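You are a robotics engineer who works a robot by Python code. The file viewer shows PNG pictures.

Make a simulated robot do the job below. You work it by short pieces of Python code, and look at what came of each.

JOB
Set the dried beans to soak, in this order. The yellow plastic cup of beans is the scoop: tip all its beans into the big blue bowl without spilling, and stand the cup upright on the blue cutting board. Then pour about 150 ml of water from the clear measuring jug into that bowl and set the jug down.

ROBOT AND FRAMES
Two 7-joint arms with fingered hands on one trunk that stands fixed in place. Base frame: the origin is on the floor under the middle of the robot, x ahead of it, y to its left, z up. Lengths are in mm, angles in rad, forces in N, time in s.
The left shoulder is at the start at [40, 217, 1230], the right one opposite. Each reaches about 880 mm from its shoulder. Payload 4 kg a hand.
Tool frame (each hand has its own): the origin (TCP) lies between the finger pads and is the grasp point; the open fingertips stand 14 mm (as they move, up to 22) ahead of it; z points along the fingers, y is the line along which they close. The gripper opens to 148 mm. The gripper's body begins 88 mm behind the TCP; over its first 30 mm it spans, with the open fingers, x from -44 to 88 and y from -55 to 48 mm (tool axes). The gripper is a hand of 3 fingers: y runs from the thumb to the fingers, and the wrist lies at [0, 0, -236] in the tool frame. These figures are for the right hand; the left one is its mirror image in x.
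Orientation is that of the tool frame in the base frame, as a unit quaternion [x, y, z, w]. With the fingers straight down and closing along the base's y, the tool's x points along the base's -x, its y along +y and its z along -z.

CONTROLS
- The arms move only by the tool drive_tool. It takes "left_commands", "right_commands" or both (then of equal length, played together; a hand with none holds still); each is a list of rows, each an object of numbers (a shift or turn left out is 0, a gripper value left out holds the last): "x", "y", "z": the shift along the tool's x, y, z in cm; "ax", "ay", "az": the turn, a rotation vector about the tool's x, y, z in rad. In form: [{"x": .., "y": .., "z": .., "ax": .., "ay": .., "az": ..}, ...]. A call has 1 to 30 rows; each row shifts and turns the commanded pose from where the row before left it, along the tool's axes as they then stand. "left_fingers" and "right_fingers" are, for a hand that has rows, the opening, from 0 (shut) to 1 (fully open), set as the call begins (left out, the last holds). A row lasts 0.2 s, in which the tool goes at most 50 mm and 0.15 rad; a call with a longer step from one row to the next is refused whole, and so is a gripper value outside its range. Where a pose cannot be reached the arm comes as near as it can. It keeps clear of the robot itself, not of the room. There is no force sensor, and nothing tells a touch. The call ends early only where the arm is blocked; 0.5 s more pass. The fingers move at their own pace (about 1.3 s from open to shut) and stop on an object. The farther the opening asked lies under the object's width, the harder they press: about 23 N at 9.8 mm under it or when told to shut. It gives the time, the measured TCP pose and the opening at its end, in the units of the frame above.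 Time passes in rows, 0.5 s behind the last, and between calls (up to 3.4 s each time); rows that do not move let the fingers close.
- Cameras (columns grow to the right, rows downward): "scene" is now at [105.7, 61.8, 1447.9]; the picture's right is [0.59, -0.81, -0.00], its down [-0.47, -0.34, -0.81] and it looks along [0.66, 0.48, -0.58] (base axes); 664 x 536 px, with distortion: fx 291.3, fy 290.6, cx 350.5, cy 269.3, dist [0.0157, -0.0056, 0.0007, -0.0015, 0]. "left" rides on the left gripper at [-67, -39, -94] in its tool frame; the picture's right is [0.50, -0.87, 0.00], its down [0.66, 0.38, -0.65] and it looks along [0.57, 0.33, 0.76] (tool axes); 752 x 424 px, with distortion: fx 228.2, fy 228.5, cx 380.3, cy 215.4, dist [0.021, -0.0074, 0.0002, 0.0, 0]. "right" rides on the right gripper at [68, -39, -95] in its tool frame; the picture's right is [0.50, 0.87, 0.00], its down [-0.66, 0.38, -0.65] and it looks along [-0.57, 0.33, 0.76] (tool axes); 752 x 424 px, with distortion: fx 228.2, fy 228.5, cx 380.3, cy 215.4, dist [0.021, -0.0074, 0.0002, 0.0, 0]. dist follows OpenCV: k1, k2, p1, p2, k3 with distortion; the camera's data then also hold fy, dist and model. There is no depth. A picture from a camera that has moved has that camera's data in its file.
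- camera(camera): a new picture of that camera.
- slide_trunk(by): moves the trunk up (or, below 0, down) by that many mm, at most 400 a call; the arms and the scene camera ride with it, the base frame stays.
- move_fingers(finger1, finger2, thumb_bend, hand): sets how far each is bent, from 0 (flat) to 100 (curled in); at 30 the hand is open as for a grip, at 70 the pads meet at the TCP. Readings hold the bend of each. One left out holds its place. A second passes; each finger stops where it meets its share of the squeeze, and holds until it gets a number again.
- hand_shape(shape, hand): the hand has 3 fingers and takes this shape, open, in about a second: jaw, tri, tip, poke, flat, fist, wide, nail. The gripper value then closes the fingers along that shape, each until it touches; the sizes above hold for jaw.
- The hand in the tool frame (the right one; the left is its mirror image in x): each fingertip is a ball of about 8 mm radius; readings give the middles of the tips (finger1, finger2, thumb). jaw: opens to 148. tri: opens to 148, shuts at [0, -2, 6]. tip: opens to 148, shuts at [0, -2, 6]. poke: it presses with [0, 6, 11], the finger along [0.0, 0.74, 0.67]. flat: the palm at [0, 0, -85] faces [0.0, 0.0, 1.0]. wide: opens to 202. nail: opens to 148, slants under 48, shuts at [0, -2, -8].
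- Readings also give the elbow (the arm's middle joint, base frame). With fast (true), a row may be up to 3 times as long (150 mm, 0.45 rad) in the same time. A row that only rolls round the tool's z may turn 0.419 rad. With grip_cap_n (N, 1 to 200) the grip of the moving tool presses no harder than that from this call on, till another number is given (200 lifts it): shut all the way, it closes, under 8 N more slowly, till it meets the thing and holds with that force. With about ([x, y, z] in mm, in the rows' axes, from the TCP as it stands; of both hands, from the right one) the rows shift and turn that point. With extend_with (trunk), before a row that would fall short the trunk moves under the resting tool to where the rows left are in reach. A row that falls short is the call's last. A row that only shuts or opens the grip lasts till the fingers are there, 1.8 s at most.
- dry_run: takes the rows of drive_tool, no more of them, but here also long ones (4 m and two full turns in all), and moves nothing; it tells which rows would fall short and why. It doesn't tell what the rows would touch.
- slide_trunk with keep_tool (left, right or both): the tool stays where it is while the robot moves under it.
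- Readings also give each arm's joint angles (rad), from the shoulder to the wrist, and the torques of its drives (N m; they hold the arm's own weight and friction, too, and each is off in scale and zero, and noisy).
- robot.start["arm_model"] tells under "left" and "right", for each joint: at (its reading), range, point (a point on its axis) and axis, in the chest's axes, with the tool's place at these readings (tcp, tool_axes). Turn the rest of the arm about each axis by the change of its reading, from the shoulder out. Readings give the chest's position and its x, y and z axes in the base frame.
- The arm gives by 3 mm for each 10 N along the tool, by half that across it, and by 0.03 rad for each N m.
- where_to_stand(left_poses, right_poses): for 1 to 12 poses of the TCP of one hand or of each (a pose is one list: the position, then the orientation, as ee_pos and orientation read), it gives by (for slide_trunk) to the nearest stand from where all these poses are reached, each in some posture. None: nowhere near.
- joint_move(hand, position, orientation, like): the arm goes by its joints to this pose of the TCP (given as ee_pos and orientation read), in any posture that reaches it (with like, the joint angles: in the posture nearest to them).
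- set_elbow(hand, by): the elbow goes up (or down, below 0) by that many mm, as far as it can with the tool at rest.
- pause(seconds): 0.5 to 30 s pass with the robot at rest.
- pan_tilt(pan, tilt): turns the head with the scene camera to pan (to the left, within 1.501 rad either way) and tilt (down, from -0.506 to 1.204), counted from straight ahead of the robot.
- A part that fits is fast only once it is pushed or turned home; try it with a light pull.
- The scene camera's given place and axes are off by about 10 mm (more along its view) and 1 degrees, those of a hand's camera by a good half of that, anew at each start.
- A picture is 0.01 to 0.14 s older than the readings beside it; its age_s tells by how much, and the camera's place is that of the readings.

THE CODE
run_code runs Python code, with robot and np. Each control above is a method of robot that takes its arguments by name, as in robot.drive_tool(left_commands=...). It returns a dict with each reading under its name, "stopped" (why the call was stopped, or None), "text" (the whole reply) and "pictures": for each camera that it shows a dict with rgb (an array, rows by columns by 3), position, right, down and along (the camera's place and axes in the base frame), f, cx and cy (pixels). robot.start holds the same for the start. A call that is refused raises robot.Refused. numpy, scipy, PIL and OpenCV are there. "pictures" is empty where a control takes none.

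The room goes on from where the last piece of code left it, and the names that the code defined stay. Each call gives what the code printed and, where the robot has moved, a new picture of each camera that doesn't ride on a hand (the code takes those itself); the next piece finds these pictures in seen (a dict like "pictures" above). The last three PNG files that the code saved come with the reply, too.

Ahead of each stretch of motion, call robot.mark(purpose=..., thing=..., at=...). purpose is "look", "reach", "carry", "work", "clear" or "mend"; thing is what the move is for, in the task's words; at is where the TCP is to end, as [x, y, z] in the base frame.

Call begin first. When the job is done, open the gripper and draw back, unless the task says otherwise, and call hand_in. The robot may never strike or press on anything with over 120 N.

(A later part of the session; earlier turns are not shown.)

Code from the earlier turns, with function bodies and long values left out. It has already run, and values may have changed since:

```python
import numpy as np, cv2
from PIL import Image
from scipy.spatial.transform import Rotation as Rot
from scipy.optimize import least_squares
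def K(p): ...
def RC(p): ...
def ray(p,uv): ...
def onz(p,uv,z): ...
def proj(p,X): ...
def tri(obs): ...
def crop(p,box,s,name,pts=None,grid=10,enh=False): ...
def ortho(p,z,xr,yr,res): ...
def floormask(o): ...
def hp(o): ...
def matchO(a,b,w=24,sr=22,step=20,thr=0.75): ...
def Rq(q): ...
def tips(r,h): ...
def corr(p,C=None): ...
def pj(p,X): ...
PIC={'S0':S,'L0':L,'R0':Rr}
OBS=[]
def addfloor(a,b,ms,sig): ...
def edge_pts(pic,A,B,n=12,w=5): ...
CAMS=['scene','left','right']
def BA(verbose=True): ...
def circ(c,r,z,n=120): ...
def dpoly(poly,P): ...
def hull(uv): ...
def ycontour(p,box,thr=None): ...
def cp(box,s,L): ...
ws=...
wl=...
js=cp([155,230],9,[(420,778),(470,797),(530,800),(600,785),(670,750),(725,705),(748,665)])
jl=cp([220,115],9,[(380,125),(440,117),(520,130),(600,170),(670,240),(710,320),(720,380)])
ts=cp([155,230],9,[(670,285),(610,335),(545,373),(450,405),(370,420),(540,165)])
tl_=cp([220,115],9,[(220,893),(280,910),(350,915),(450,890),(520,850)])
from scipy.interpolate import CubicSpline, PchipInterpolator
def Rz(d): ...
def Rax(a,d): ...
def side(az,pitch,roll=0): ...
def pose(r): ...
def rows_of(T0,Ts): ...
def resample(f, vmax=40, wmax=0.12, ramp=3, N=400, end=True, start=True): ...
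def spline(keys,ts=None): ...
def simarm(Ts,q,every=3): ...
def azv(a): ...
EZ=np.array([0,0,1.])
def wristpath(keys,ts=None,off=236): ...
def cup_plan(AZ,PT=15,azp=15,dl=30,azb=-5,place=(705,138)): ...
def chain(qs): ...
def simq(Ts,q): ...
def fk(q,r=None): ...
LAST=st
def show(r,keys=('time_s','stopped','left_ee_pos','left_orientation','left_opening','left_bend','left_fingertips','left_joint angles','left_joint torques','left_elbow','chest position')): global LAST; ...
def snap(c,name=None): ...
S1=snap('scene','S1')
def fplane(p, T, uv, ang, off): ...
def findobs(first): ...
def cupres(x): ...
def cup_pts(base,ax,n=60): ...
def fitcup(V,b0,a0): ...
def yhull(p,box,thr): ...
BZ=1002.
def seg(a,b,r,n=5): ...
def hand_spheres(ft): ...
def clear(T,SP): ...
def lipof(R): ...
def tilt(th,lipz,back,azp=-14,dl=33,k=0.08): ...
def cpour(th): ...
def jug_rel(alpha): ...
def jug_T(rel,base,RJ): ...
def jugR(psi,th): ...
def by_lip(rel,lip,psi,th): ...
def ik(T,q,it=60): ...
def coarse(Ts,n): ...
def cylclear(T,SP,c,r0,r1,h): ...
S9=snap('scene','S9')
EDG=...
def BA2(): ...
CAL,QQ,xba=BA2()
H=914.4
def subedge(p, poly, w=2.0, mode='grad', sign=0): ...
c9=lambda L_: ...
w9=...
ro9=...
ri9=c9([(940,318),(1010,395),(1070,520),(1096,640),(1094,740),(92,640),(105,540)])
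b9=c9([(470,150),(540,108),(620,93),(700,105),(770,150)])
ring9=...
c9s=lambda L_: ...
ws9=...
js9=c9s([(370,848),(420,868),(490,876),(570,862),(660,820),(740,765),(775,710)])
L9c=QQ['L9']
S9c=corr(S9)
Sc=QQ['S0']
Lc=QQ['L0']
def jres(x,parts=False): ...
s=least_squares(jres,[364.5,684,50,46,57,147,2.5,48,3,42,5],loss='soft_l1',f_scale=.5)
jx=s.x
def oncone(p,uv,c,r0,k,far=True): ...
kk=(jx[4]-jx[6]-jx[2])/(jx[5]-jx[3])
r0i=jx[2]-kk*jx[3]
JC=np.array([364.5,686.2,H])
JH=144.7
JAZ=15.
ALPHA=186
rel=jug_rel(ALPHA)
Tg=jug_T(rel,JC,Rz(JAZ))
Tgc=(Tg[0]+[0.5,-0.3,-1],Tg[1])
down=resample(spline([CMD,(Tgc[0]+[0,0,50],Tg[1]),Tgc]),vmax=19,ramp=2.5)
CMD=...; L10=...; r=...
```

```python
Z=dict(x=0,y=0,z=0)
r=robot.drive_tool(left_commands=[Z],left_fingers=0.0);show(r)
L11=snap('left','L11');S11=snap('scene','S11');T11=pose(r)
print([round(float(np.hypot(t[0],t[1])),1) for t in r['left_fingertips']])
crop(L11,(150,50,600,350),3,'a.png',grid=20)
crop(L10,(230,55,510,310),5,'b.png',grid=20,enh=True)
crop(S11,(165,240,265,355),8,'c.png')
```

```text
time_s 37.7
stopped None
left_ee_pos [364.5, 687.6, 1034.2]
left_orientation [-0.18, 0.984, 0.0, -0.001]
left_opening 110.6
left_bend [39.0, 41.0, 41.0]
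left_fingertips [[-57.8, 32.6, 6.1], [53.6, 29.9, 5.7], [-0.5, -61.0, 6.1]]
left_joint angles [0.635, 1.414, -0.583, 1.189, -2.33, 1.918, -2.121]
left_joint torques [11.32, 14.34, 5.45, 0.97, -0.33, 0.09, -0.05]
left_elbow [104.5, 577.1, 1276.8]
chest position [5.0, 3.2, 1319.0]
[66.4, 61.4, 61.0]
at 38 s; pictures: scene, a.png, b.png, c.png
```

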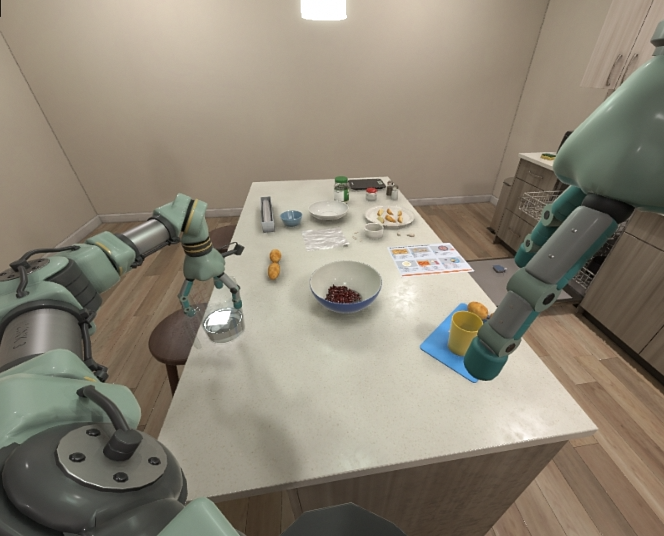

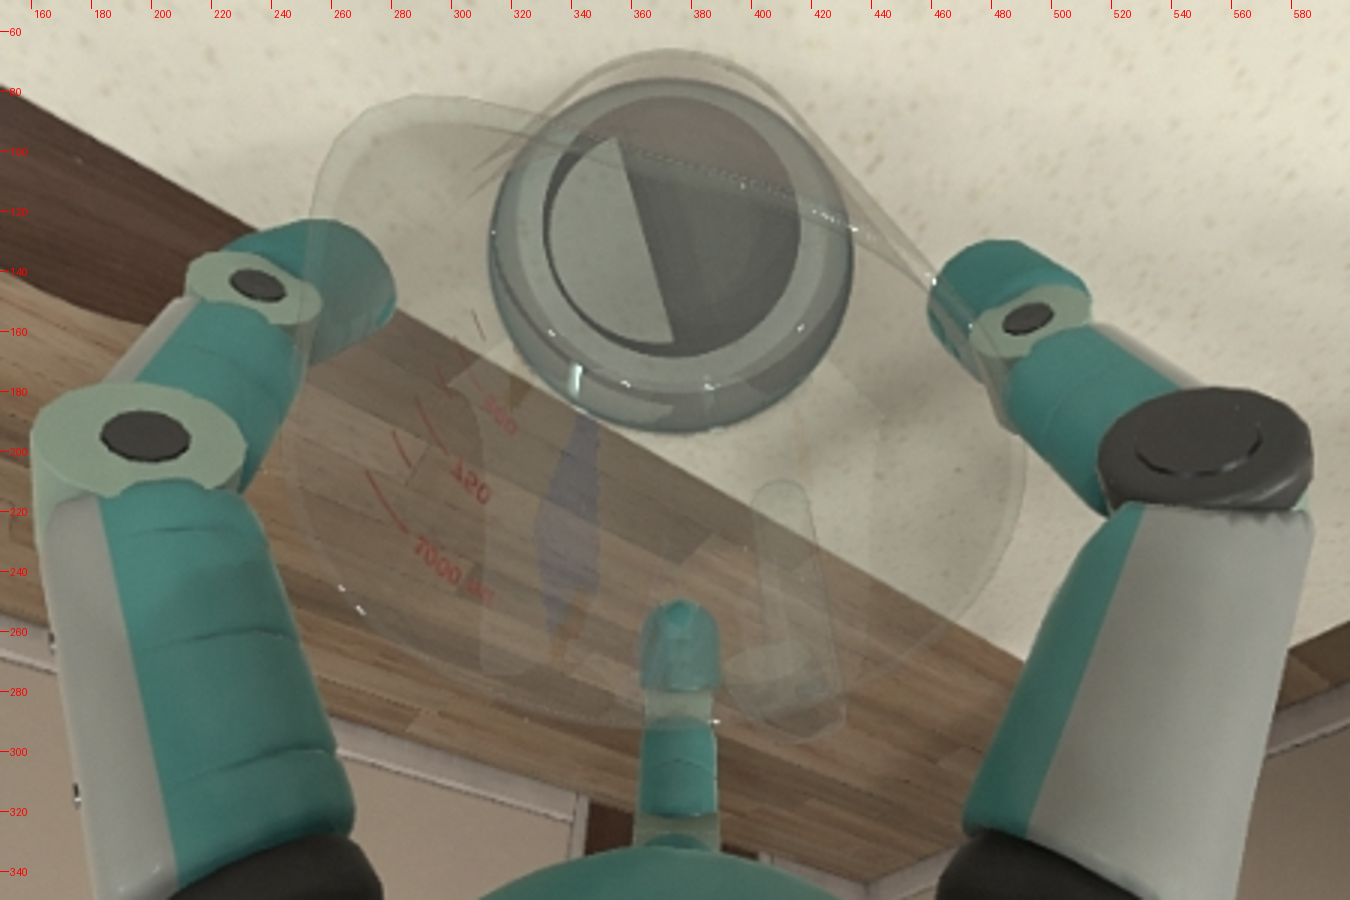

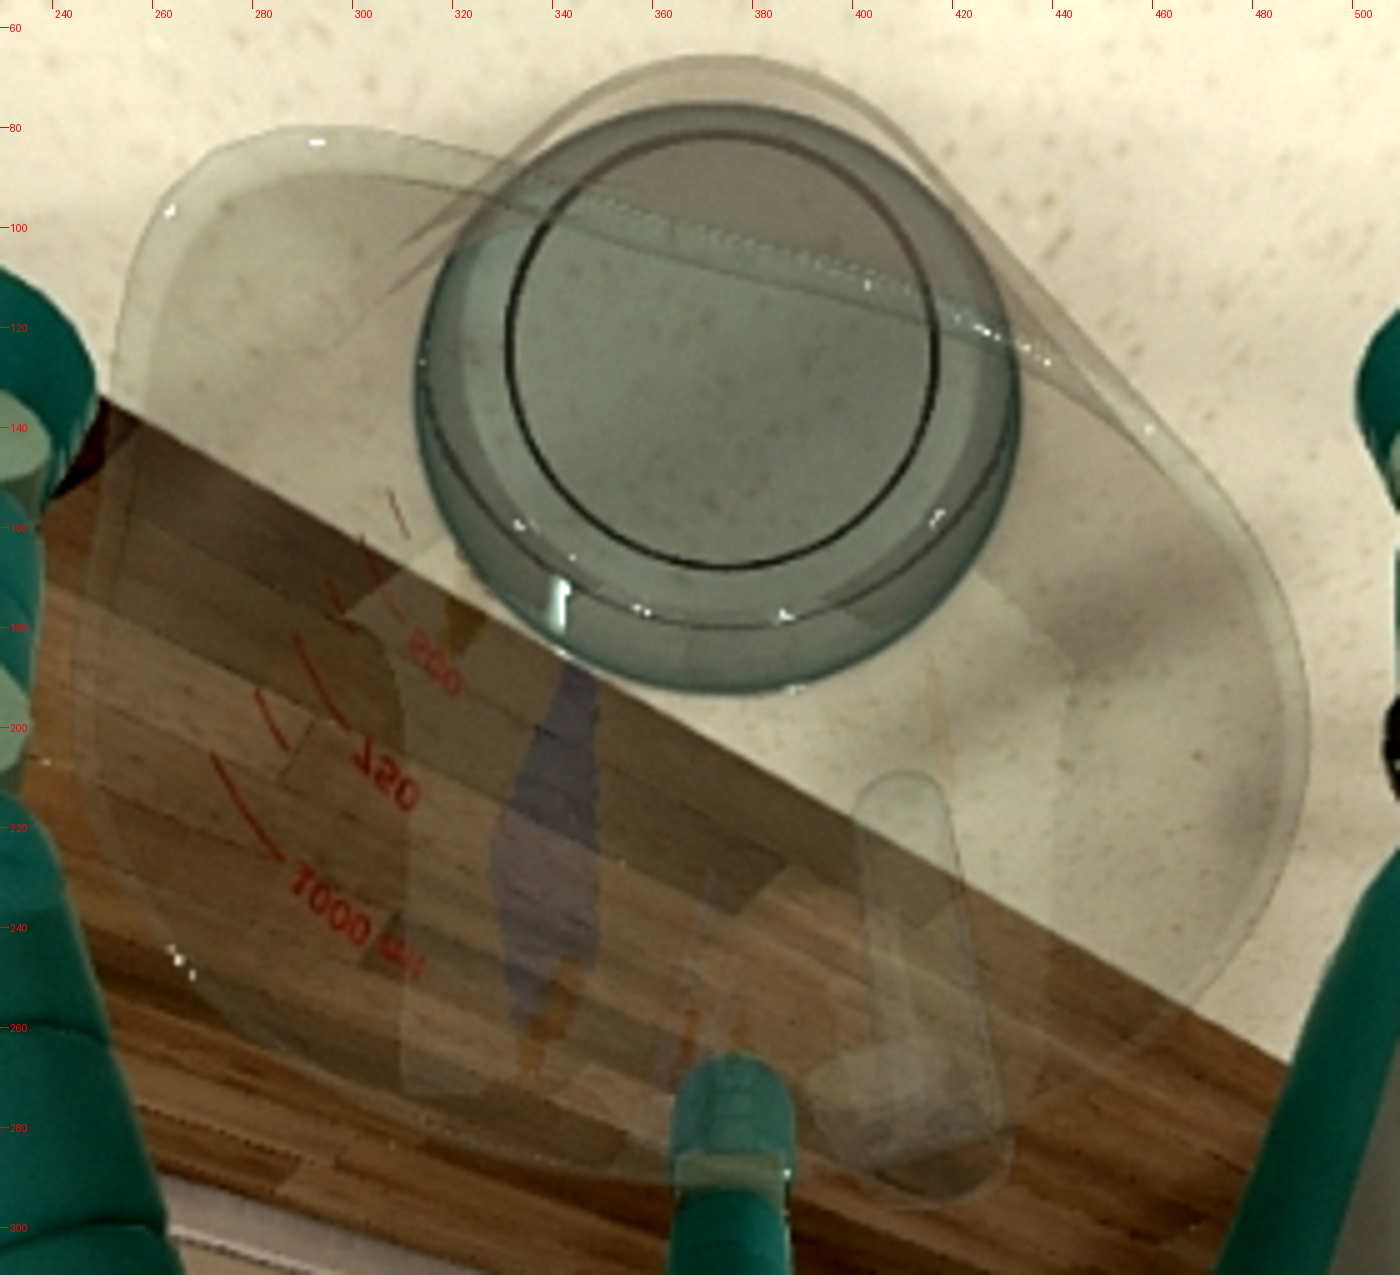

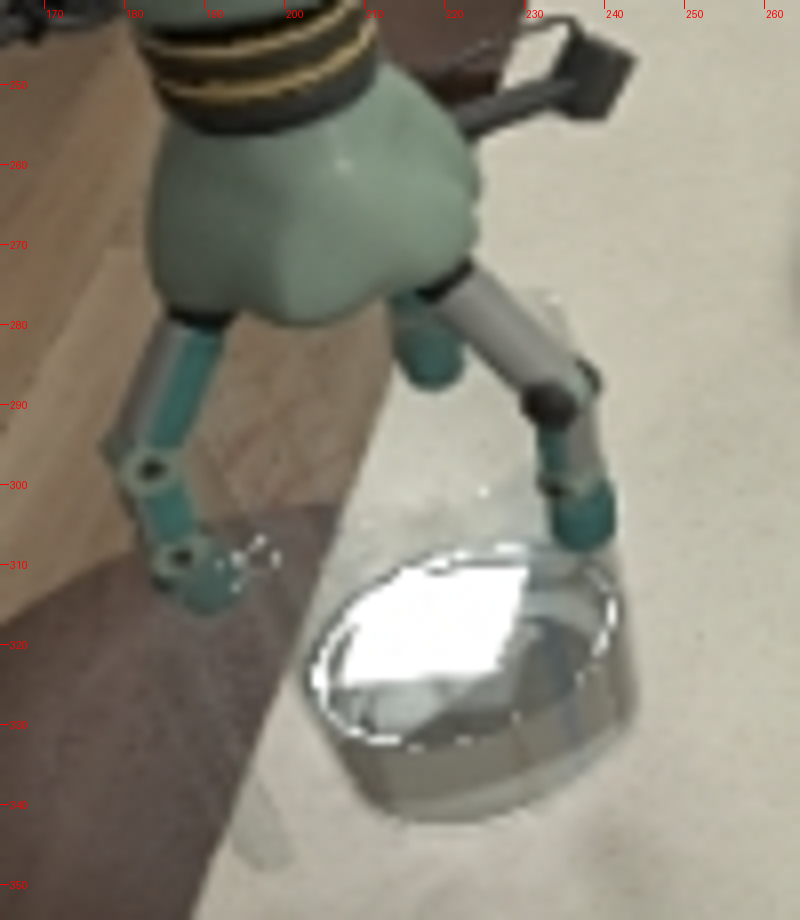

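```python
c10=lambda L_:cp([230,55],5,L_)
L10c=corr(L10)
w10=c10([(414,385),(432,295),(490,200),(590,128),(715,101),(840,128),(950,210),(1008,315),(1021,405),(1000,510),(930,610),(830,675),(720,695),(610,675),(510,610),(440,505)])
ro10=c10([(1130,400),(1200,470),(1265,560),(1302,660),(1309,745),(1295,840),(1255,930),(1195,1005),(1100,1085),(620,1175),(450,1155),(330,1100),(200,1005),(110,870),(75,720),(85,580)])
ri10=c10([(1060,392),(1160,470),(1235,560),(1275,660),(1285,745),(1275,830),(105,600),(100,700)])
b10=c10([(560,125),(640,68),(720,55),(800,68),(870,112)])
ring10=c10([(508,340),(530,250),(600,168),(720,133),(840,168),(915,255),(935,350),(912,450),(840,535),(725,568),(610,535),(535,450)])
def jres2(x,parts=False):
    c=x[:2];rw,zw,rt,h,t,rb,zb,rr,zr=x[2:11];t2=x[11]
    p=dict(L10c);p['position']=L10c['position']+x[12:15]
    W=circ(c,rw,H+zw);Tp_=circ(c,rt,H+h);B=circ(c,rb,H+zb)
    R_=jres(x[:11],True)+[dpoly(pj(p,W),w10)*1.5,dpoly(pj(p,Tp_),ro10)*.7,dpoly(pj(p,circ(c,rt-t,H+h)),ri10)*.7,dpoly(pj(p,B),b10),dpoly(pj(p,circ(c,rr,H+zr)),ring10),x[12:15]/1.2]
    return R_ if parts else np.concatenate(R_)
s=least_squares(jres2,[*jx,0,0,0,0],loss='soft_l1',f_scale=.5);jx2=s.x
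print(dict(zip('cx cy rw zw rt h t rb zb rr zr _ dx dy dz'.split(),jx2.round(1).tolist())));print([(round(float(a.mean()),2),round(float(a.std()),2)) for a in jres2(jx2,True)])
L10f=dict(L10c);L10f['position']=L10c['position']+jx2[12:15]
kk=(jx2[4]-jx2[6]-jx2[2])/(jx2[5]-jx2[3]);r0i=jx2[2]-kk*jx2[3];print('inner r0,k',r0i,kk)
MK={1000:[(212,755),(283,862)],875:[(256,690),(290,750)],750:[(296,635),(348,730)],625:[(327,578),(348,625)],500:[(360,537),(403,622)],375:[(388,488),(409,538)]}
MZ={}
for v,L_ in MK.items():
    Xs=[oncone(L10f,uv,jx2[:2],r0i+jx2[6],kk) for uv in c10(L_)];MZ[v]=Xs
    print(v,[('z %.1f az %.0f'%(X[2],np.degrees(np.arctan2(X[1],X[0])))) for X in Xs])
so10=c10([(110,420),(120,300),(145,225),(195,160),(260,131),(330,124),(420,135),(520,163),(700,215),(900,278)]);si10=c10([(147,420),(155,300),(180,235),(225,190),(280,174),(330,173),(420,182),(520,207),(700,268),(900,322)])
for nme,L_ in (('spout outer',so10),('spout inner',si10)):
    print(nme,[(round(float(np.linalg.norm(X[:2]-jx2[:2])),1),round(float(np.degrees(np.arctan2(*(X[:2]-jx2[:2])[::-1]))))) for X in [onz(L10f,uv,H+jx2[5]) for uv in L_]])
zs=np.array([np.mean([X[2] for X in MZ[v]]) for v in MK]);vs=np.array(list(MK))
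Vc=lambda z,z0:np.pi/(3*kk)*((r0i+kk*z)**3-(r0i+kk*z0)**3)/1000
print(np.polyfit(Vc(zs,0),vs,1),(vs-Vc(zs,0)).round(0),'water',Vc(jx2[3],0),np.polyval(np.polyfit(Vc(zs,0),vs,1),Vc(jx2[3],0)))
```

```text
{'cx': 364.6, 'cy': 686.1, 'rw': 50.3, 'zw': 43.4, 'rt': 59.3, 'h': 144.9, 't': 1.9, 'rb': 50.0, 'zb': 5.7, 'rr': 40.3, 'zr': 11.2, '_': -9.8, 'dx': -1.4, 'dy': 0.5, 'dz': 1.5}
[(0.08, 0.63), (-0.08, 0.46), (0.15, 0.43), (-0.03, 0.5), (0.02, 0.42), (0.08, 0.42), (-1.1, 0.4), (0.4, 0.35), (-0.17, 0.49), (-0.12, 0.38), (-0.35, 0.45), (0.5, 0.35), (-0.16, 0.34), (-0.05, 0.45), (0.14, 0.62), (-0.28, 0.57), (-0.4, 1.0), (0.12, 0.28), (0.18, 0.99)]
inner r0,k 47.255498786990714 0.07040883979416522
1000 ['z 122.6 az 83', 'z 122.4 az 101']
875 ['z 109.6 az 83', 'z 108.9 az 93']
750 ['z 96.4 az 83', 'z 96.2 az 100']
625 ['z 83.5 az 82', 'z 82.8 az 91']
500 ['z 69.8 az 83', 'z 68.7 az 100']
375 ['z 55.3 az 82', 'z 54.0 az 93']
spout outer [(63.5, 32), (67.9, 25), (70.1, 21), (71.5, 16), (71.2, 12), (70.1, 8), (68.1, 4), (65.5, -1), (61.8, -11), (60.0, -24)]
spout inner [(61.8, 30), (66.6, 23), (68.6, 19), (69.4, 15), (68.7, 12), (67.7, 10), (65.7, 5), (63.0, 0), (58.6, -11), (57.3, -25)]
[  1.02910991 -52.18308575] [-26. -23. -27. -33. -38. -41.] water 324.48978654575757 281.75256909958745
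at 38 s; pictures: none, as the robot has not moved
```

```python
from scipy.optimize import brentq
JC=np.array([jx2[0],jx2[1],H]);JH=144.9;JAZ=14.6
def rin(z): return 1.0144*(r0i+kk*z)
ZF=7.2
zg=np.linspace(ZF,JH,400);zg=(zg[1:]+zg[:-1])/2;dzg=zg[1]-zg[0]
def vol(th,lev):
    # water under the plane z cos - x sin = lev (jug frame, x to the spout)
    t=np.radians(th);r=rin(zg);x0=np.clip((zg*np.cos(t)-lev)/np.sin(t)/r,-1,1)
    return (r*r*(np.arccos(x0)-x0*np.sqrt(1-x0*x0))).sum()*dzg/1000
def levof(th,z,r): t=np.radians(th);return z*np.cos(t)-r*np.sin(t)
for nme,(z,r_) in {'lip':(JH,69.4),'plain rim':(JH,57.5),'crest115':(115,55.5),'crest125':(125,56.5)}.items():
    print(nme,[round(brentq(lambda t:vol(t,levof(t,z,r_))-V,40,89),1) for V in(282,230,180,150,132,110)])
# jug in the hand
T11=pose(LAST);rel=(Rz(JAZ).T@(CMD[0]+[-.5,1,0]-JC),Rz(JAZ).T@CMD[1]);print(rel)
JS=70.5
def jug_spheres():
    P=[]
    for z in np.linspace(0,JH,9):P+=list(circ([0,0],np.interp(z,[0,JH],[49.5,59.3]),z,24))
    P+=[[71.5,0,JH],[63,0,JH-15]]+[[-95,0,z] for z in np.linspace(32,135,6)]
    P=(np.array(P)-rel[0])@rel[1];return np.c_[P,np.zeros(len(P))]
SPj=np.r_[hand_spheres(LAST['left_fingertips']),jug_spheres()]
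BC=np.array([665.,489.5]);PSI=168
for th in (30,40,50,55,60,65,70,75,80,85):
    o=[]
    for fw in (-20,0,15):
        for lz in range(0,200,2):
            c,i=clear(by_lip(rel,np.r_[BC,BZ+lz]+fw*azv(PSI),PSI,th),SPj)
            if c>14:break
        T=by_lip(rel,np.r_[BC,BZ+lz]+fw*azv(PSI),PSI,th)
        o.append((lz,i,round(float(np.linalg.norm(T[0]-236*T[1][:,2]-[42,217,1320])))))
    print(th,o)
```

```text
lip [57.9, 60.5, 63.3, 65.1, 66.2, 67.7]
plain rim [64.4, 67.2, 70.1, 72.0, 73.1, 74.7]
crest115 [54.6, 58.4, 62.4, 65.0, 66.7, 69.0]
crest125 [58.2, 61.6, 65.2, 67.6, 69.1, 71.0]
(array([1.08461349e-01, 8.11238140e-01, 1.19700000e+02]), array([[-0.99376792, -0.11146893,  0.        ],
       [-0.11146893,  0.99376792,  0.        ],
       [ 0.        ,  0.        , -1.        ]]))
30 [(130, 81, 660), (122, 102, 644), (118, 101, 632)]
40 [(98, 105, 631), (112, 81, 615), (106, 103, 604)]
50 [(70, 129, 607), (82, 81, 591), (92, 81, 579)]
55 [(58, 129, 597), (70, 105, 581), (80, 81, 569)]
60 [(44, 153, 591), (58, 105, 574), (64, 81, 562)]
65 [(38, 153, 585), (44, 129, 569), (50, 105, 558)]
70 [(30, 153, 581), (34, 129, 566), (40, 105, 555)]
75 [(22, 153, 580), (26, 129, 566), (28, 105, 555)]
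80 [(14, 153, 581), (16, 129, 568), (22, 75, 556)]
85 [(6, 153, 585), (18, 75, 568), (30, 75, 555)]
at 38 s; pictures: none, as the robot has not moved
```

```python
TG=CMD
def jpour(th,fw=-8): return by_lip(rel,np.r_[BC,BZ+float(np.interp(th,[30,40,50,55,60,65,70,75,80],[140,114,86,73,60,50,42,36,30]))]+fw*azv(PSI),PSI,th)
lift=[(TG[0]+[0,0,z],TG[1]) for z in(3,10,21,33,42,45)]
K2=jug_T(rel,np.array([435,600,1025.]),jugR(JAZ+.3*(PSI-JAZ),0));K3=jug_T(rel,np.array([605,480,1048.]),jugR(JAZ+.74*(PSI-JAZ),17))
carryj=resample(spline([lift[-1],K2,K3,jpour(42),jpour(50)]),vmax=30,wmax=.125,ramp=4)
print(len(carryj),[round(clear(T,SPj)[0]) for T in carryj])
q=simarm(lift+carryj+[jpour(t) for t in range(52,78,3)],LAST['left_joint angles'])
r=robot.dry_run(left_commands=rows_of(CMD,[lift[-1]]+coarse(carryj,24)+[jpour(t) for t in(56,62,68,75)]));print(r['text'])
if 'every row is in reach' in r['text']:
    robot.mark(purpose='carry',thing='clear measuring jug',at=carryj[-1][0].round(0).tolist())
    r=robot.drive_tool(left_commands=rows_of(CMD,lift));show(r);CMD=lift[-1];print(CMD[0])
    L12=snap('left','L12');S12=snap('scene','S12');T12=pose(r)
    crop(L12,(150,50,600,350),3,'a.png',grid=20)
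    crop(S12,(160,220,265,355),7,'c.png')
```

```text
28 [47, 52, 61, 72, 84, 94, 103, 104, 87, 73, 59, 48, 40, 38, 37, 35, 33, 32, 43, 61, 63, 53, 38, 24, 17, 21, 22, 21]
0 [ 365.  686. 1037.] [ 0.62  1.43 -0.58  1.2  -2.32  1.92 -2.11] elbow [ 101.  577. 1279.] err 0.000
3 [ 365.  686. 1067.] [ 0.71  1.44 -0.59  1.21 -2.38  2.03 -2.17] elbow [ 101.  578. 1288.] err 0.000
6 [ 366.  684. 1081.] [ 0.76  1.44 -0.6   1.22 -2.43  2.09 -2.17] elbow [ 103.  578. 1290.] err 0.000
9 [ 385.  656. 1106.] [ 0.87  1.4  -0.6   1.29 -2.58  2.26 -1.94] elbow [ 117.  575. 1287.] err 0.000
12 [ 417.  617. 1137.] [ 1.11  1.32 -0.75  1.33 -2.73  2.46 -1.59] elbow [ 150.  566. 1290.] err 0.000
15 [ 457.  581. 1150.] [ 1.33  1.22 -0.95  1.28 -2.72  2.48 -1.16] elbow [ 188.  553. 1301.] err 0.000
18 [ 496.  552. 1157.] [ 1.37  1.1  -0.93  1.15 -2.75  2.52 -0.83] elbow [ 226.  533. 1301.] err 0.000
21 [ 540.  525. 1161.] [ 1.37  0.99 -0.83  1.01 -2.75  2.47 -0.48] elbow [ 260.  510. 1296.] err 0.000
24 [ 602.  501. 1162.] [ 1.34  0.86 -0.65  0.88 -2.76  2.29 -0.06] elbow [ 293.  482. 1286.] err 0.000
27 [ 679.  484. 1155.] [ 1.33  0.71 -0.5   0.75 -2.76  1.96  0.38] elbow [ 325.  445. 1278.] err 0.000
30 [ 740.  473. 1140.] [ 1.18  0.63 -0.3   0.84 -2.75  1.59  0.79] elbow [ 330.  425. 1232.] err 0.000
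33 [ 736.  474. 1126.] [ 0.99  0.65 -0.15  1.03 -2.68  1.45  0.84] elbow [ 303.  434. 1182.] err 0.000
36 [ 730.  475. 1114.] [ 0.84  0.63 -0.01  1.14 -2.6   1.31  0.83] elbow [ 280.  432. 1144.] err 0.000
39 [ 722.  477. 1104.] [ 0.7   0.58  0.13  1.21 -2.48  1.16  0.77] elbow [ 259.  422. 1108.] err 0.000
42 [ 713.  478. 1099.] [ 0.61  0.53  0.26  1.23 -2.31  1.04  0.63] elbow [ 242.  408. 1080.] err 0.000
every row is in reach
left fingertips at the last pose, as now bent (base frame): [[698.0, 442.0, 1048.0], [729.0, 451.0, 1153.0], [731.0, 537.0, 1093.0]]
time_s 39.4
stopped None
left_ee_pos [364.6, 688.3, 1079.6]
left_orientation [-0.18, 0.984, -0.002, 0.0]
left_opening 110.0
left_bend [39.0, 41.0, 41.0]
left_fingertips [[-57.8, 32.6, 6.1], [53.6, 29.9, 5.7], [-0.5, -61.0, 6.1]]
left_joint angles [0.791, 1.435, -0.623, 1.201, -2.435, 2.087, -2.211]
left_joint torques [13.45, 13.18, 6.72, 0.77, -0.14, 0.17, -0.08]
left_elbow [104.1, 574.8, 1289.1]
chest position [4.1, 4.2, 1320.0]
[ 365.   685.9 1079.1]
at 39 s; pictures: scene, a.png, c.png
```

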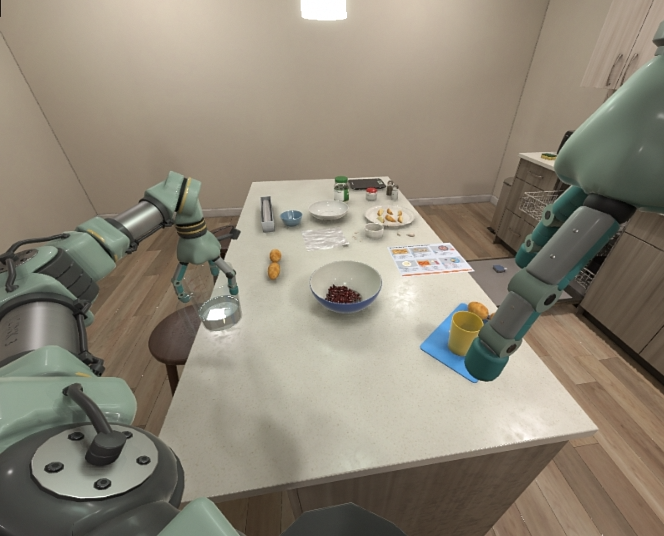

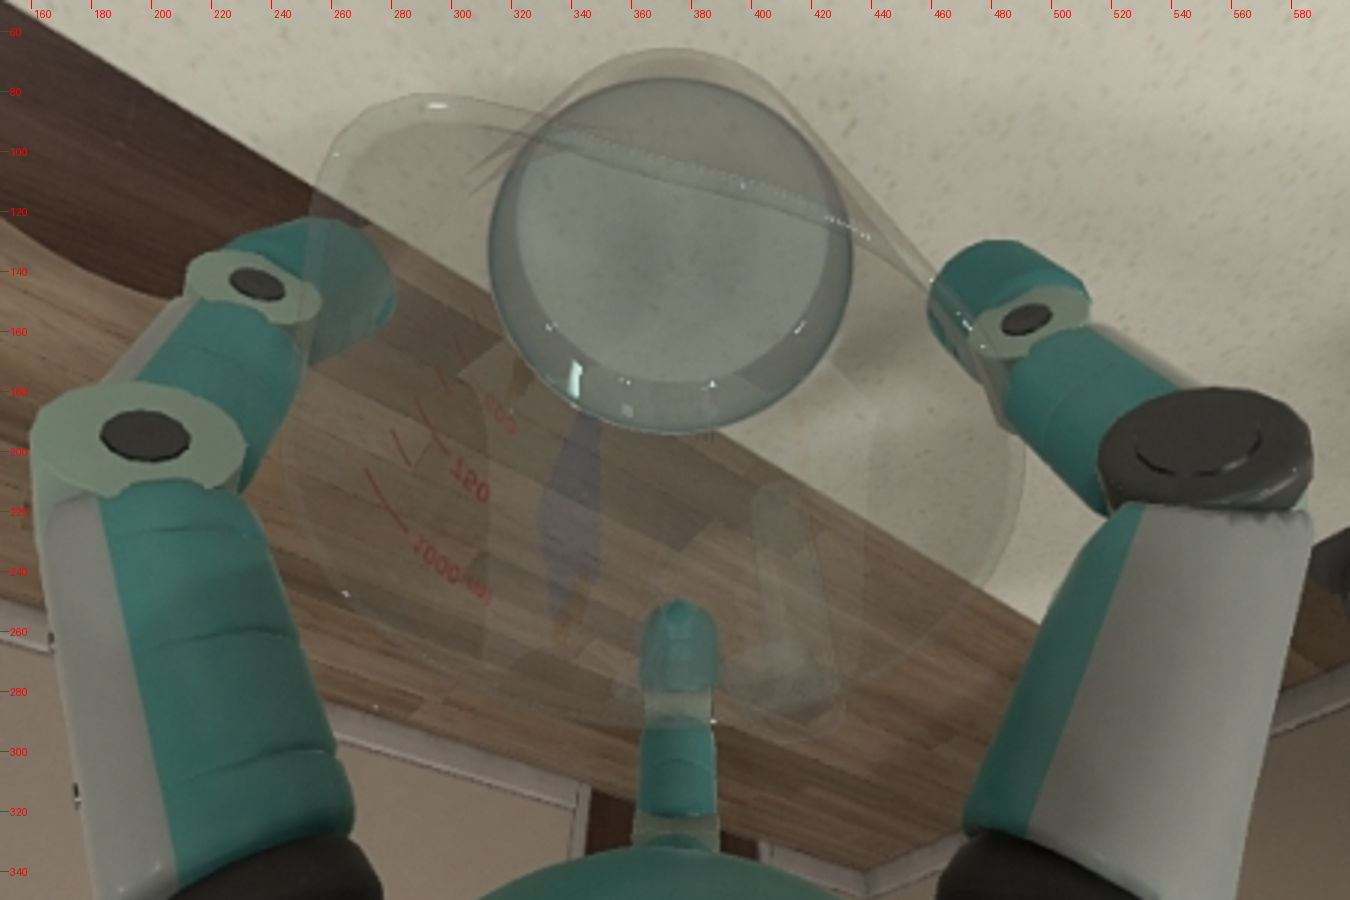

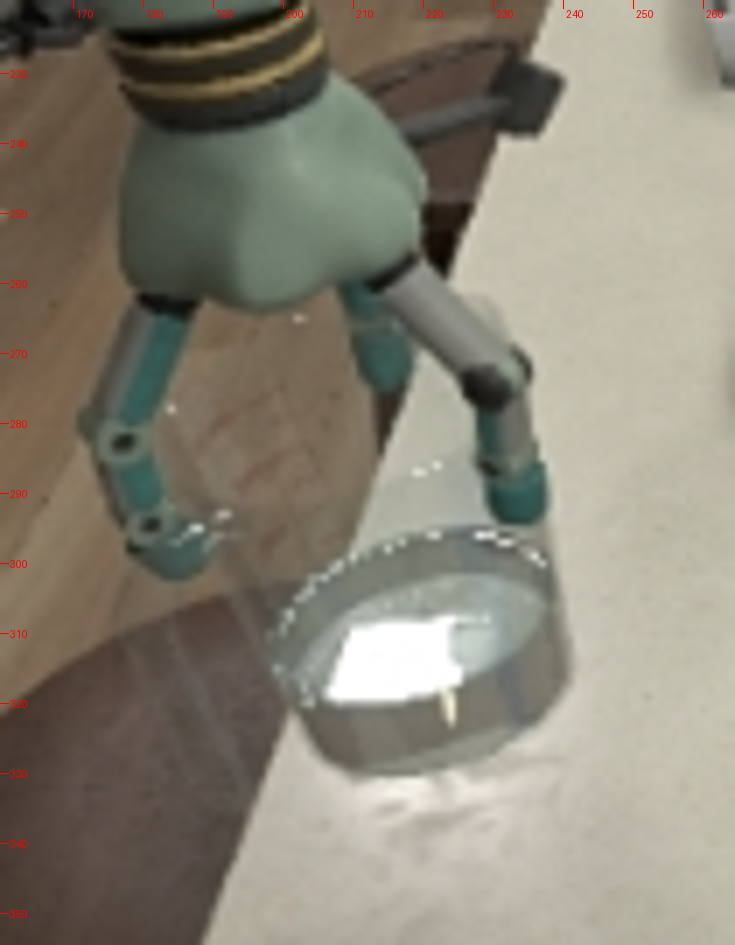

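```python
def jlip(T): 
    RJ=T[1]@rel[1].T;base=T[0]-RJ@rel[0];return (base+RJ@[JS,0,JH]).round(0),round(float(np.degrees(np.arccos(RJ[2,2]))),2)
carryj=resample(spline([CMD,K2,K3,jpour(42),jpour(50)]),vmax=31,wmax=.125,ramp=5)
print(len(carryj),[jlip(T) for T in carryj[-10:]],min(clear(T,SPj)[0] for T in carryj))
if len(carryj)<=30:
    r=robot.drive_tool(left_commands=rows_of(CMD,carryj));show(r);CMD=carryj[-1];print(CMD[0],jlip(pose(r)))
    L13=snap('left','L13');S13=snap('scene','S13');R13=snap('right','R13');T13=pose(r)
    crop(L13,(0,0,752,424),2,'a.png',grid=50)
    crop(L13,(200,30,540,320),4,'b.png',grid=20,enh=True)
    im=Image.new('RGB',(1500,800))
    im.paste(crop(S13,(290,205,410,325),6,None),(0,0));im.paste(crop(R13,(380,215,500,335),6,None),(750,0));im.save('c.png')
```

```text
29 [(array([ 561.,  550., 1160.]), 20.36), (array([ 581.,  537., 1155.]), 23.09), (array([ 603.,  525., 1149.]), 26.05), (array([ 625.,  512., 1141.]), 29.36), (array([ 647.,  501., 1132.]), 33.25), (array([ 666.,  491., 1121.]), 37.94), (array([ 673.,  488., 1108.]), 42.8), (array([ 674.,  488., 1098.]), 46.61), (array([ 673.,  488., 1091.]), 49.01), (array([ 673.,  488., 1088.]), 50.0)] 17.61004204733864
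time_s 46.1
stopped None
left_ee_pos [735.5, 475.7, 1126.9]
left_orientation [0.905, -0.044, 0.418, 0.065]
left_opening 109.7
left_bend [39.0, 42.0, 41.0]
left_fingertips [[-57.9, 32.4, 5.8], [52.5, 29.6, 5.7], [-0.5, -61.0, 6.1]]
left_joint angles [1.031, 0.757, -0.421, 1.031, -2.435, 1.292, 0.99]
left_joint torques [27.17, 7.06, 5.32, 7.53, 0.6, -0.62, 0.0]
left_elbow [289.9, 457.7, 1202.6]
chest position [6.6, 2.6, 1320.2]
[ 735.79704671  473.62226149 1125.72479926] (array([ 673.,  490., 1089.]), 50.05)
at 47 s; pictures: scene, a.png, b.png, c.png
```

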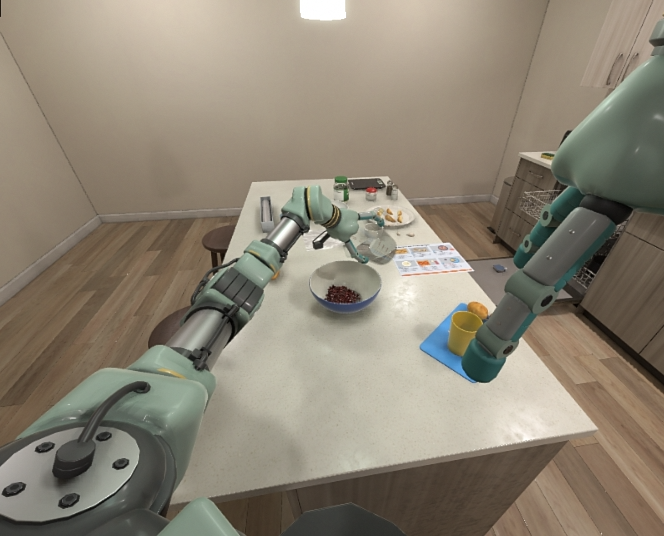

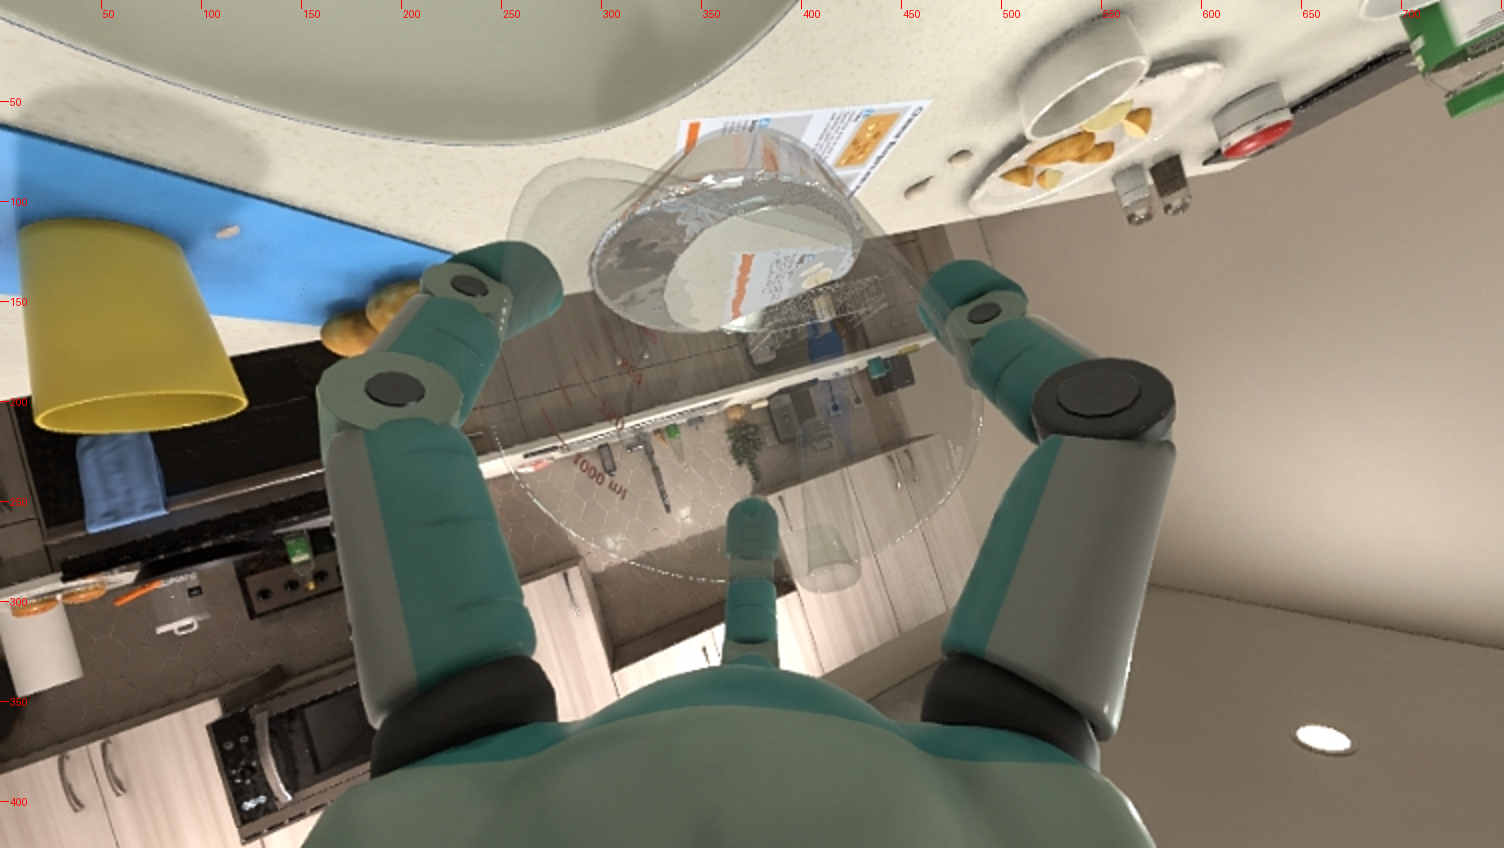

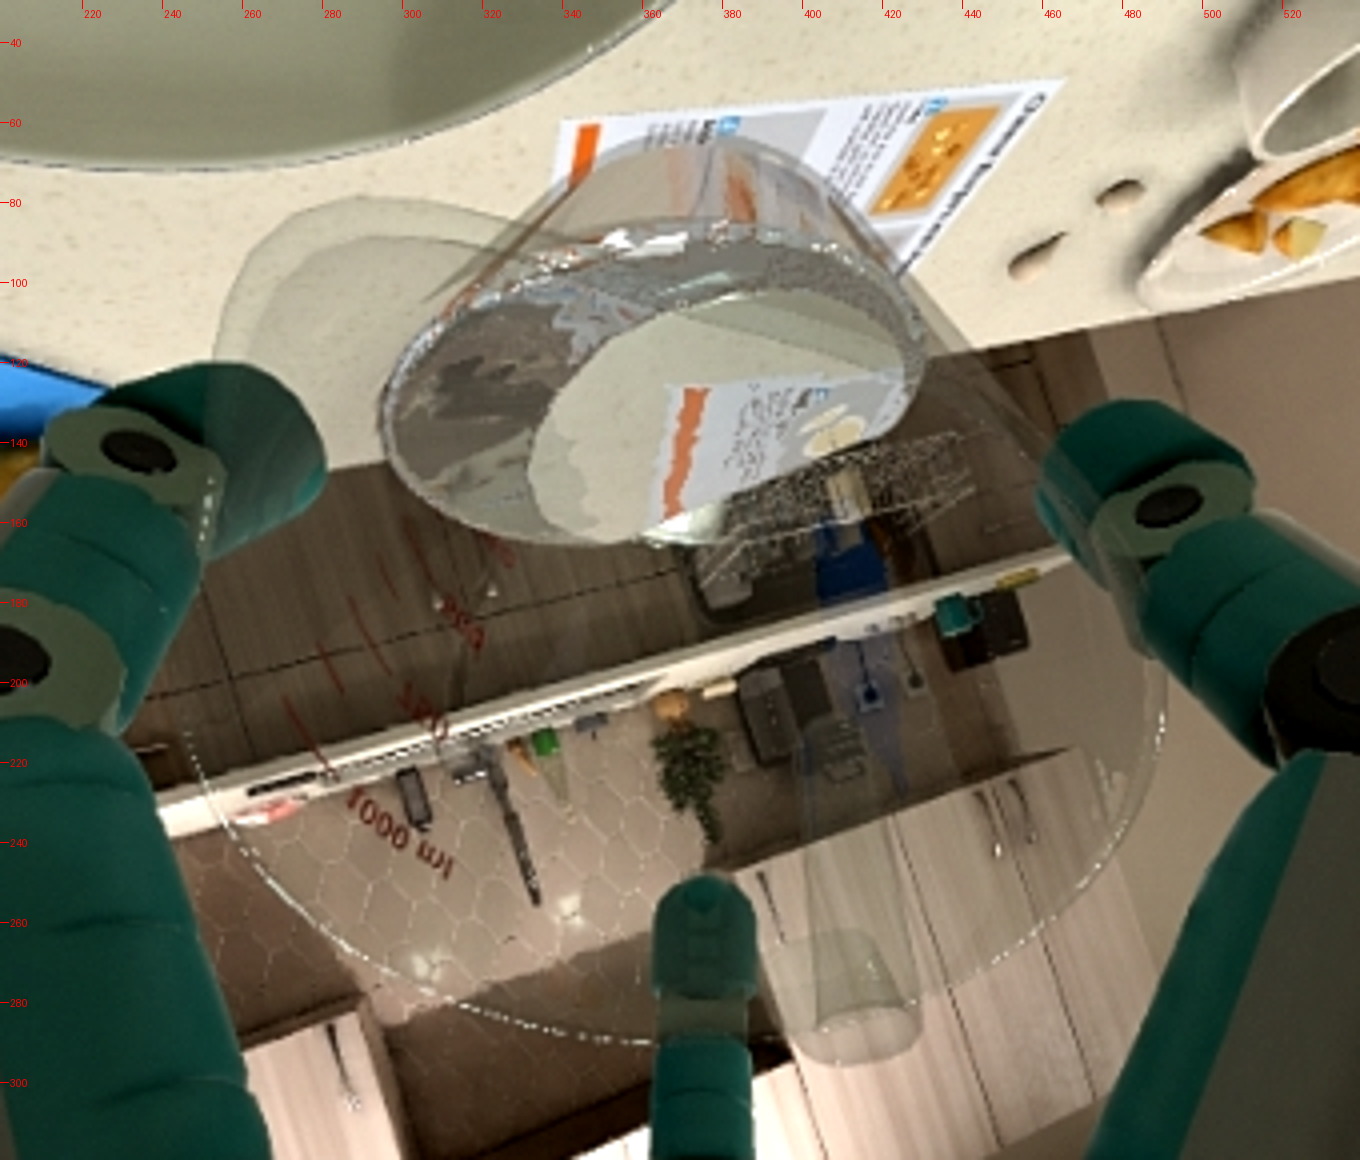

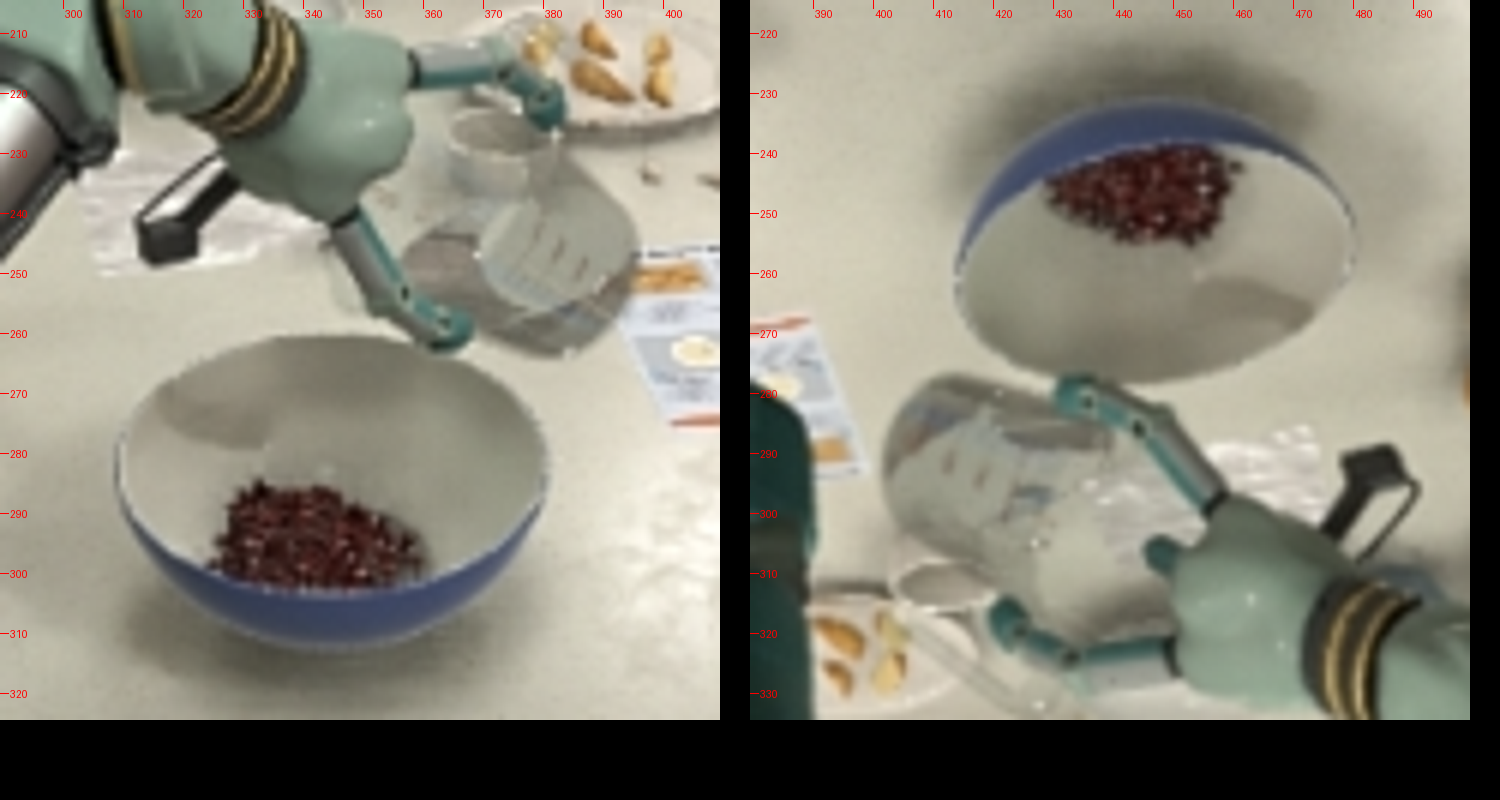

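```python
RJ0=Rz(JAZ)
toJ=lambda X:(np.array(X)-JC)@RJ0
MKJ={v:np.array(MZ[v])@RJ0 for v in MZ}
so_J=toJ([onz(L10f,uv,H+JH) for uv in so10]);si_J=toJ([onz(L10f,uv,H+JH) for uv in si10])
def dens(P,n=60): 
    t=np.r_[0,np.cumsum(np.linalg.norm(np.diff(P,axis=0),axis=1))];return CubicSpline(t,P)(np.linspace(0,t[-1],n))
so_D,si_D=dens(so_J),dens(si_J)
# camera in the jug frame at L10
C0=toJ(L10f['position']);RC0=RC(L10f)@RJ0
def camJ(x,p):
    q=dict(p);Rr_=Rot.from_rotvec(x[3:6]*1e-3).as_matrix();pv=np.array([0,0,115.])
    q['position']=Rr_.T@(C0-pv-x[:3])+pv;q['right'],q['down'],q['along']=RC0@Rr_;return q
def dopen(poly,P): return dpoly(np.r_[poly,poly[::-1]+1e-6],P)
def dcurve(poly,P):
    A=poly[:-1];d=np.diff(poly,axis=0);t=np.clip(((P[:,None]-A)*d).sum(2)/((d*d).sum(1)+1e-12),0,1)
    D=P[:,None]-(A+t[...,None]*d);n=np.linalg.norm(D,axis=2);i=n.argmin(1);k=np.arange(len(P))
    return n[k,i]*np.sign(d[i,0]*D[k,i,1]-d[i,1]*D[k,i,0])
def fitpose(p,marks,so,base,rim,x0=np.zeros(6)):
    def res(x):
        q=camJ(x,p);r=[x[:3]/3,x[3:]/30]
        for v,uv in marks.items():r.append((pj(q,MKJ[v])-uv).ravel()/.7)
        if len(so):r.append(dcurve(pj(q,so_D),so)/.6)
        if len(base):r.append((dpoly(pj(q,circ([0,0],jx2[7],jx2[8])),base)+.4)/.6)
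        if len(rim):r.append(dpoly(pj(q,circ([0,0],jx2[4],JH)),rim)/1.)
        return np.concatenate(r)
    s=least_squares(res,x0,loss='soft_l1');return s.x,np.std(s.fun)
def outline(up,lev,n=200):
    # water's edge on the inner wall and floor; plane up.X=lev
    a=np.linspace(0,2*np.pi,n,endpoint=False);c=np.c_[np.cos(a),np.sin(a)]@up[:2]
    z=(lev-r0i*c)/(up[2]+kk*c);r=r0i+kk*z;P=np.c_[r*np.cos(a),r*np.sin(a),z]
    return P[(z>ZF)&(z<JH+30)]
def vol_up(up,lev):
    th=np.degrees(np.arccos(up[2]));return vol(max(th,.01),lev),th
def fitlevel(p,x,wpts,free=False):
    q=camJ(x,p);up=RC(q).T@(RC(corr(p))@EZ);up/=np.linalg.norm(up)
    def res(y):
        u=up+(np.array([y[1]*up[2],y[2],-y[1]*up[0]]) if free else 0);u=u/np.linalg.norm(u)
        return dpoly(pj(q,outline(u,y[0])),wpts)
    th=np.degrees(np.arccos(up[2]));l0=brentq(lambda l:vol(max(th,.01),l)-200,-80,140)
    s=least_squares(res,[l0,0,0] if free else [l0],loss='soft_l1',f_scale=.7,x_scale=[1,.01,.01] if free else [1]);y=s.x
    u=up+(np.array([y[1]*up[2],y[2],-y[1]*up[0]]) if free else 0);u=u/np.linalg.norm(u)
    return q,u,y[0],vol_up(u,y[0]),np.std(s.fun)
c13=lambda L_:cp([200,30],4,L_)
x13,e=fitpose(L13,{1000:c13([(286,697),(335,782)]),875:c13([(319,643),(342,692)]),750:c13([(350,597),(390,675)])},
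  c13([(213,350),(228,285),(262,235),(315,205),(370,196),(440,202),(510,218)]),c13([(600,163),(660,142),(715,138),(775,150),(820,178)]),
  c13([(1165,690),(1148,790),(1085,880),(1000,955),(640,1043),(520,1025),(400,982),(290,905),(215,805)]))
print(x13.round(1),e)
w13=c13([(378,420),(395,365),(440,315),(500,272),(580,238),(660,222),(740,218),(820,233),(885,275),(918,330),(922,375),(900,420),(600,546),(510,535),(440,505),(395,465)])
for fr in(False,True):
    q,u,lev,V,e=fitlevel(L13,x13,w13,fr);print(u.round(3),round(lev,1),np.round(V,1),round(e,2))
q,u,lev,V,e=fitlevel(L13,x13,w13)
crop(L13,(230,50,470,210),6,'a.png',grid=20,pts=pj(q,np.r_[outline(u,lev,120),so_D[::3]]))
```

```text
[  0.6   0.4  -0.   -8.9 -10.3 -19. ] 0.7503145263248752
[-0.758 -0.019  0.652] 24.9 [270.9  49.3] 0.89
[-0.733 -0.032  0.68 ] 26.5 [270.7  47.2] 0.64
at 47 s; pictures: a.png
```

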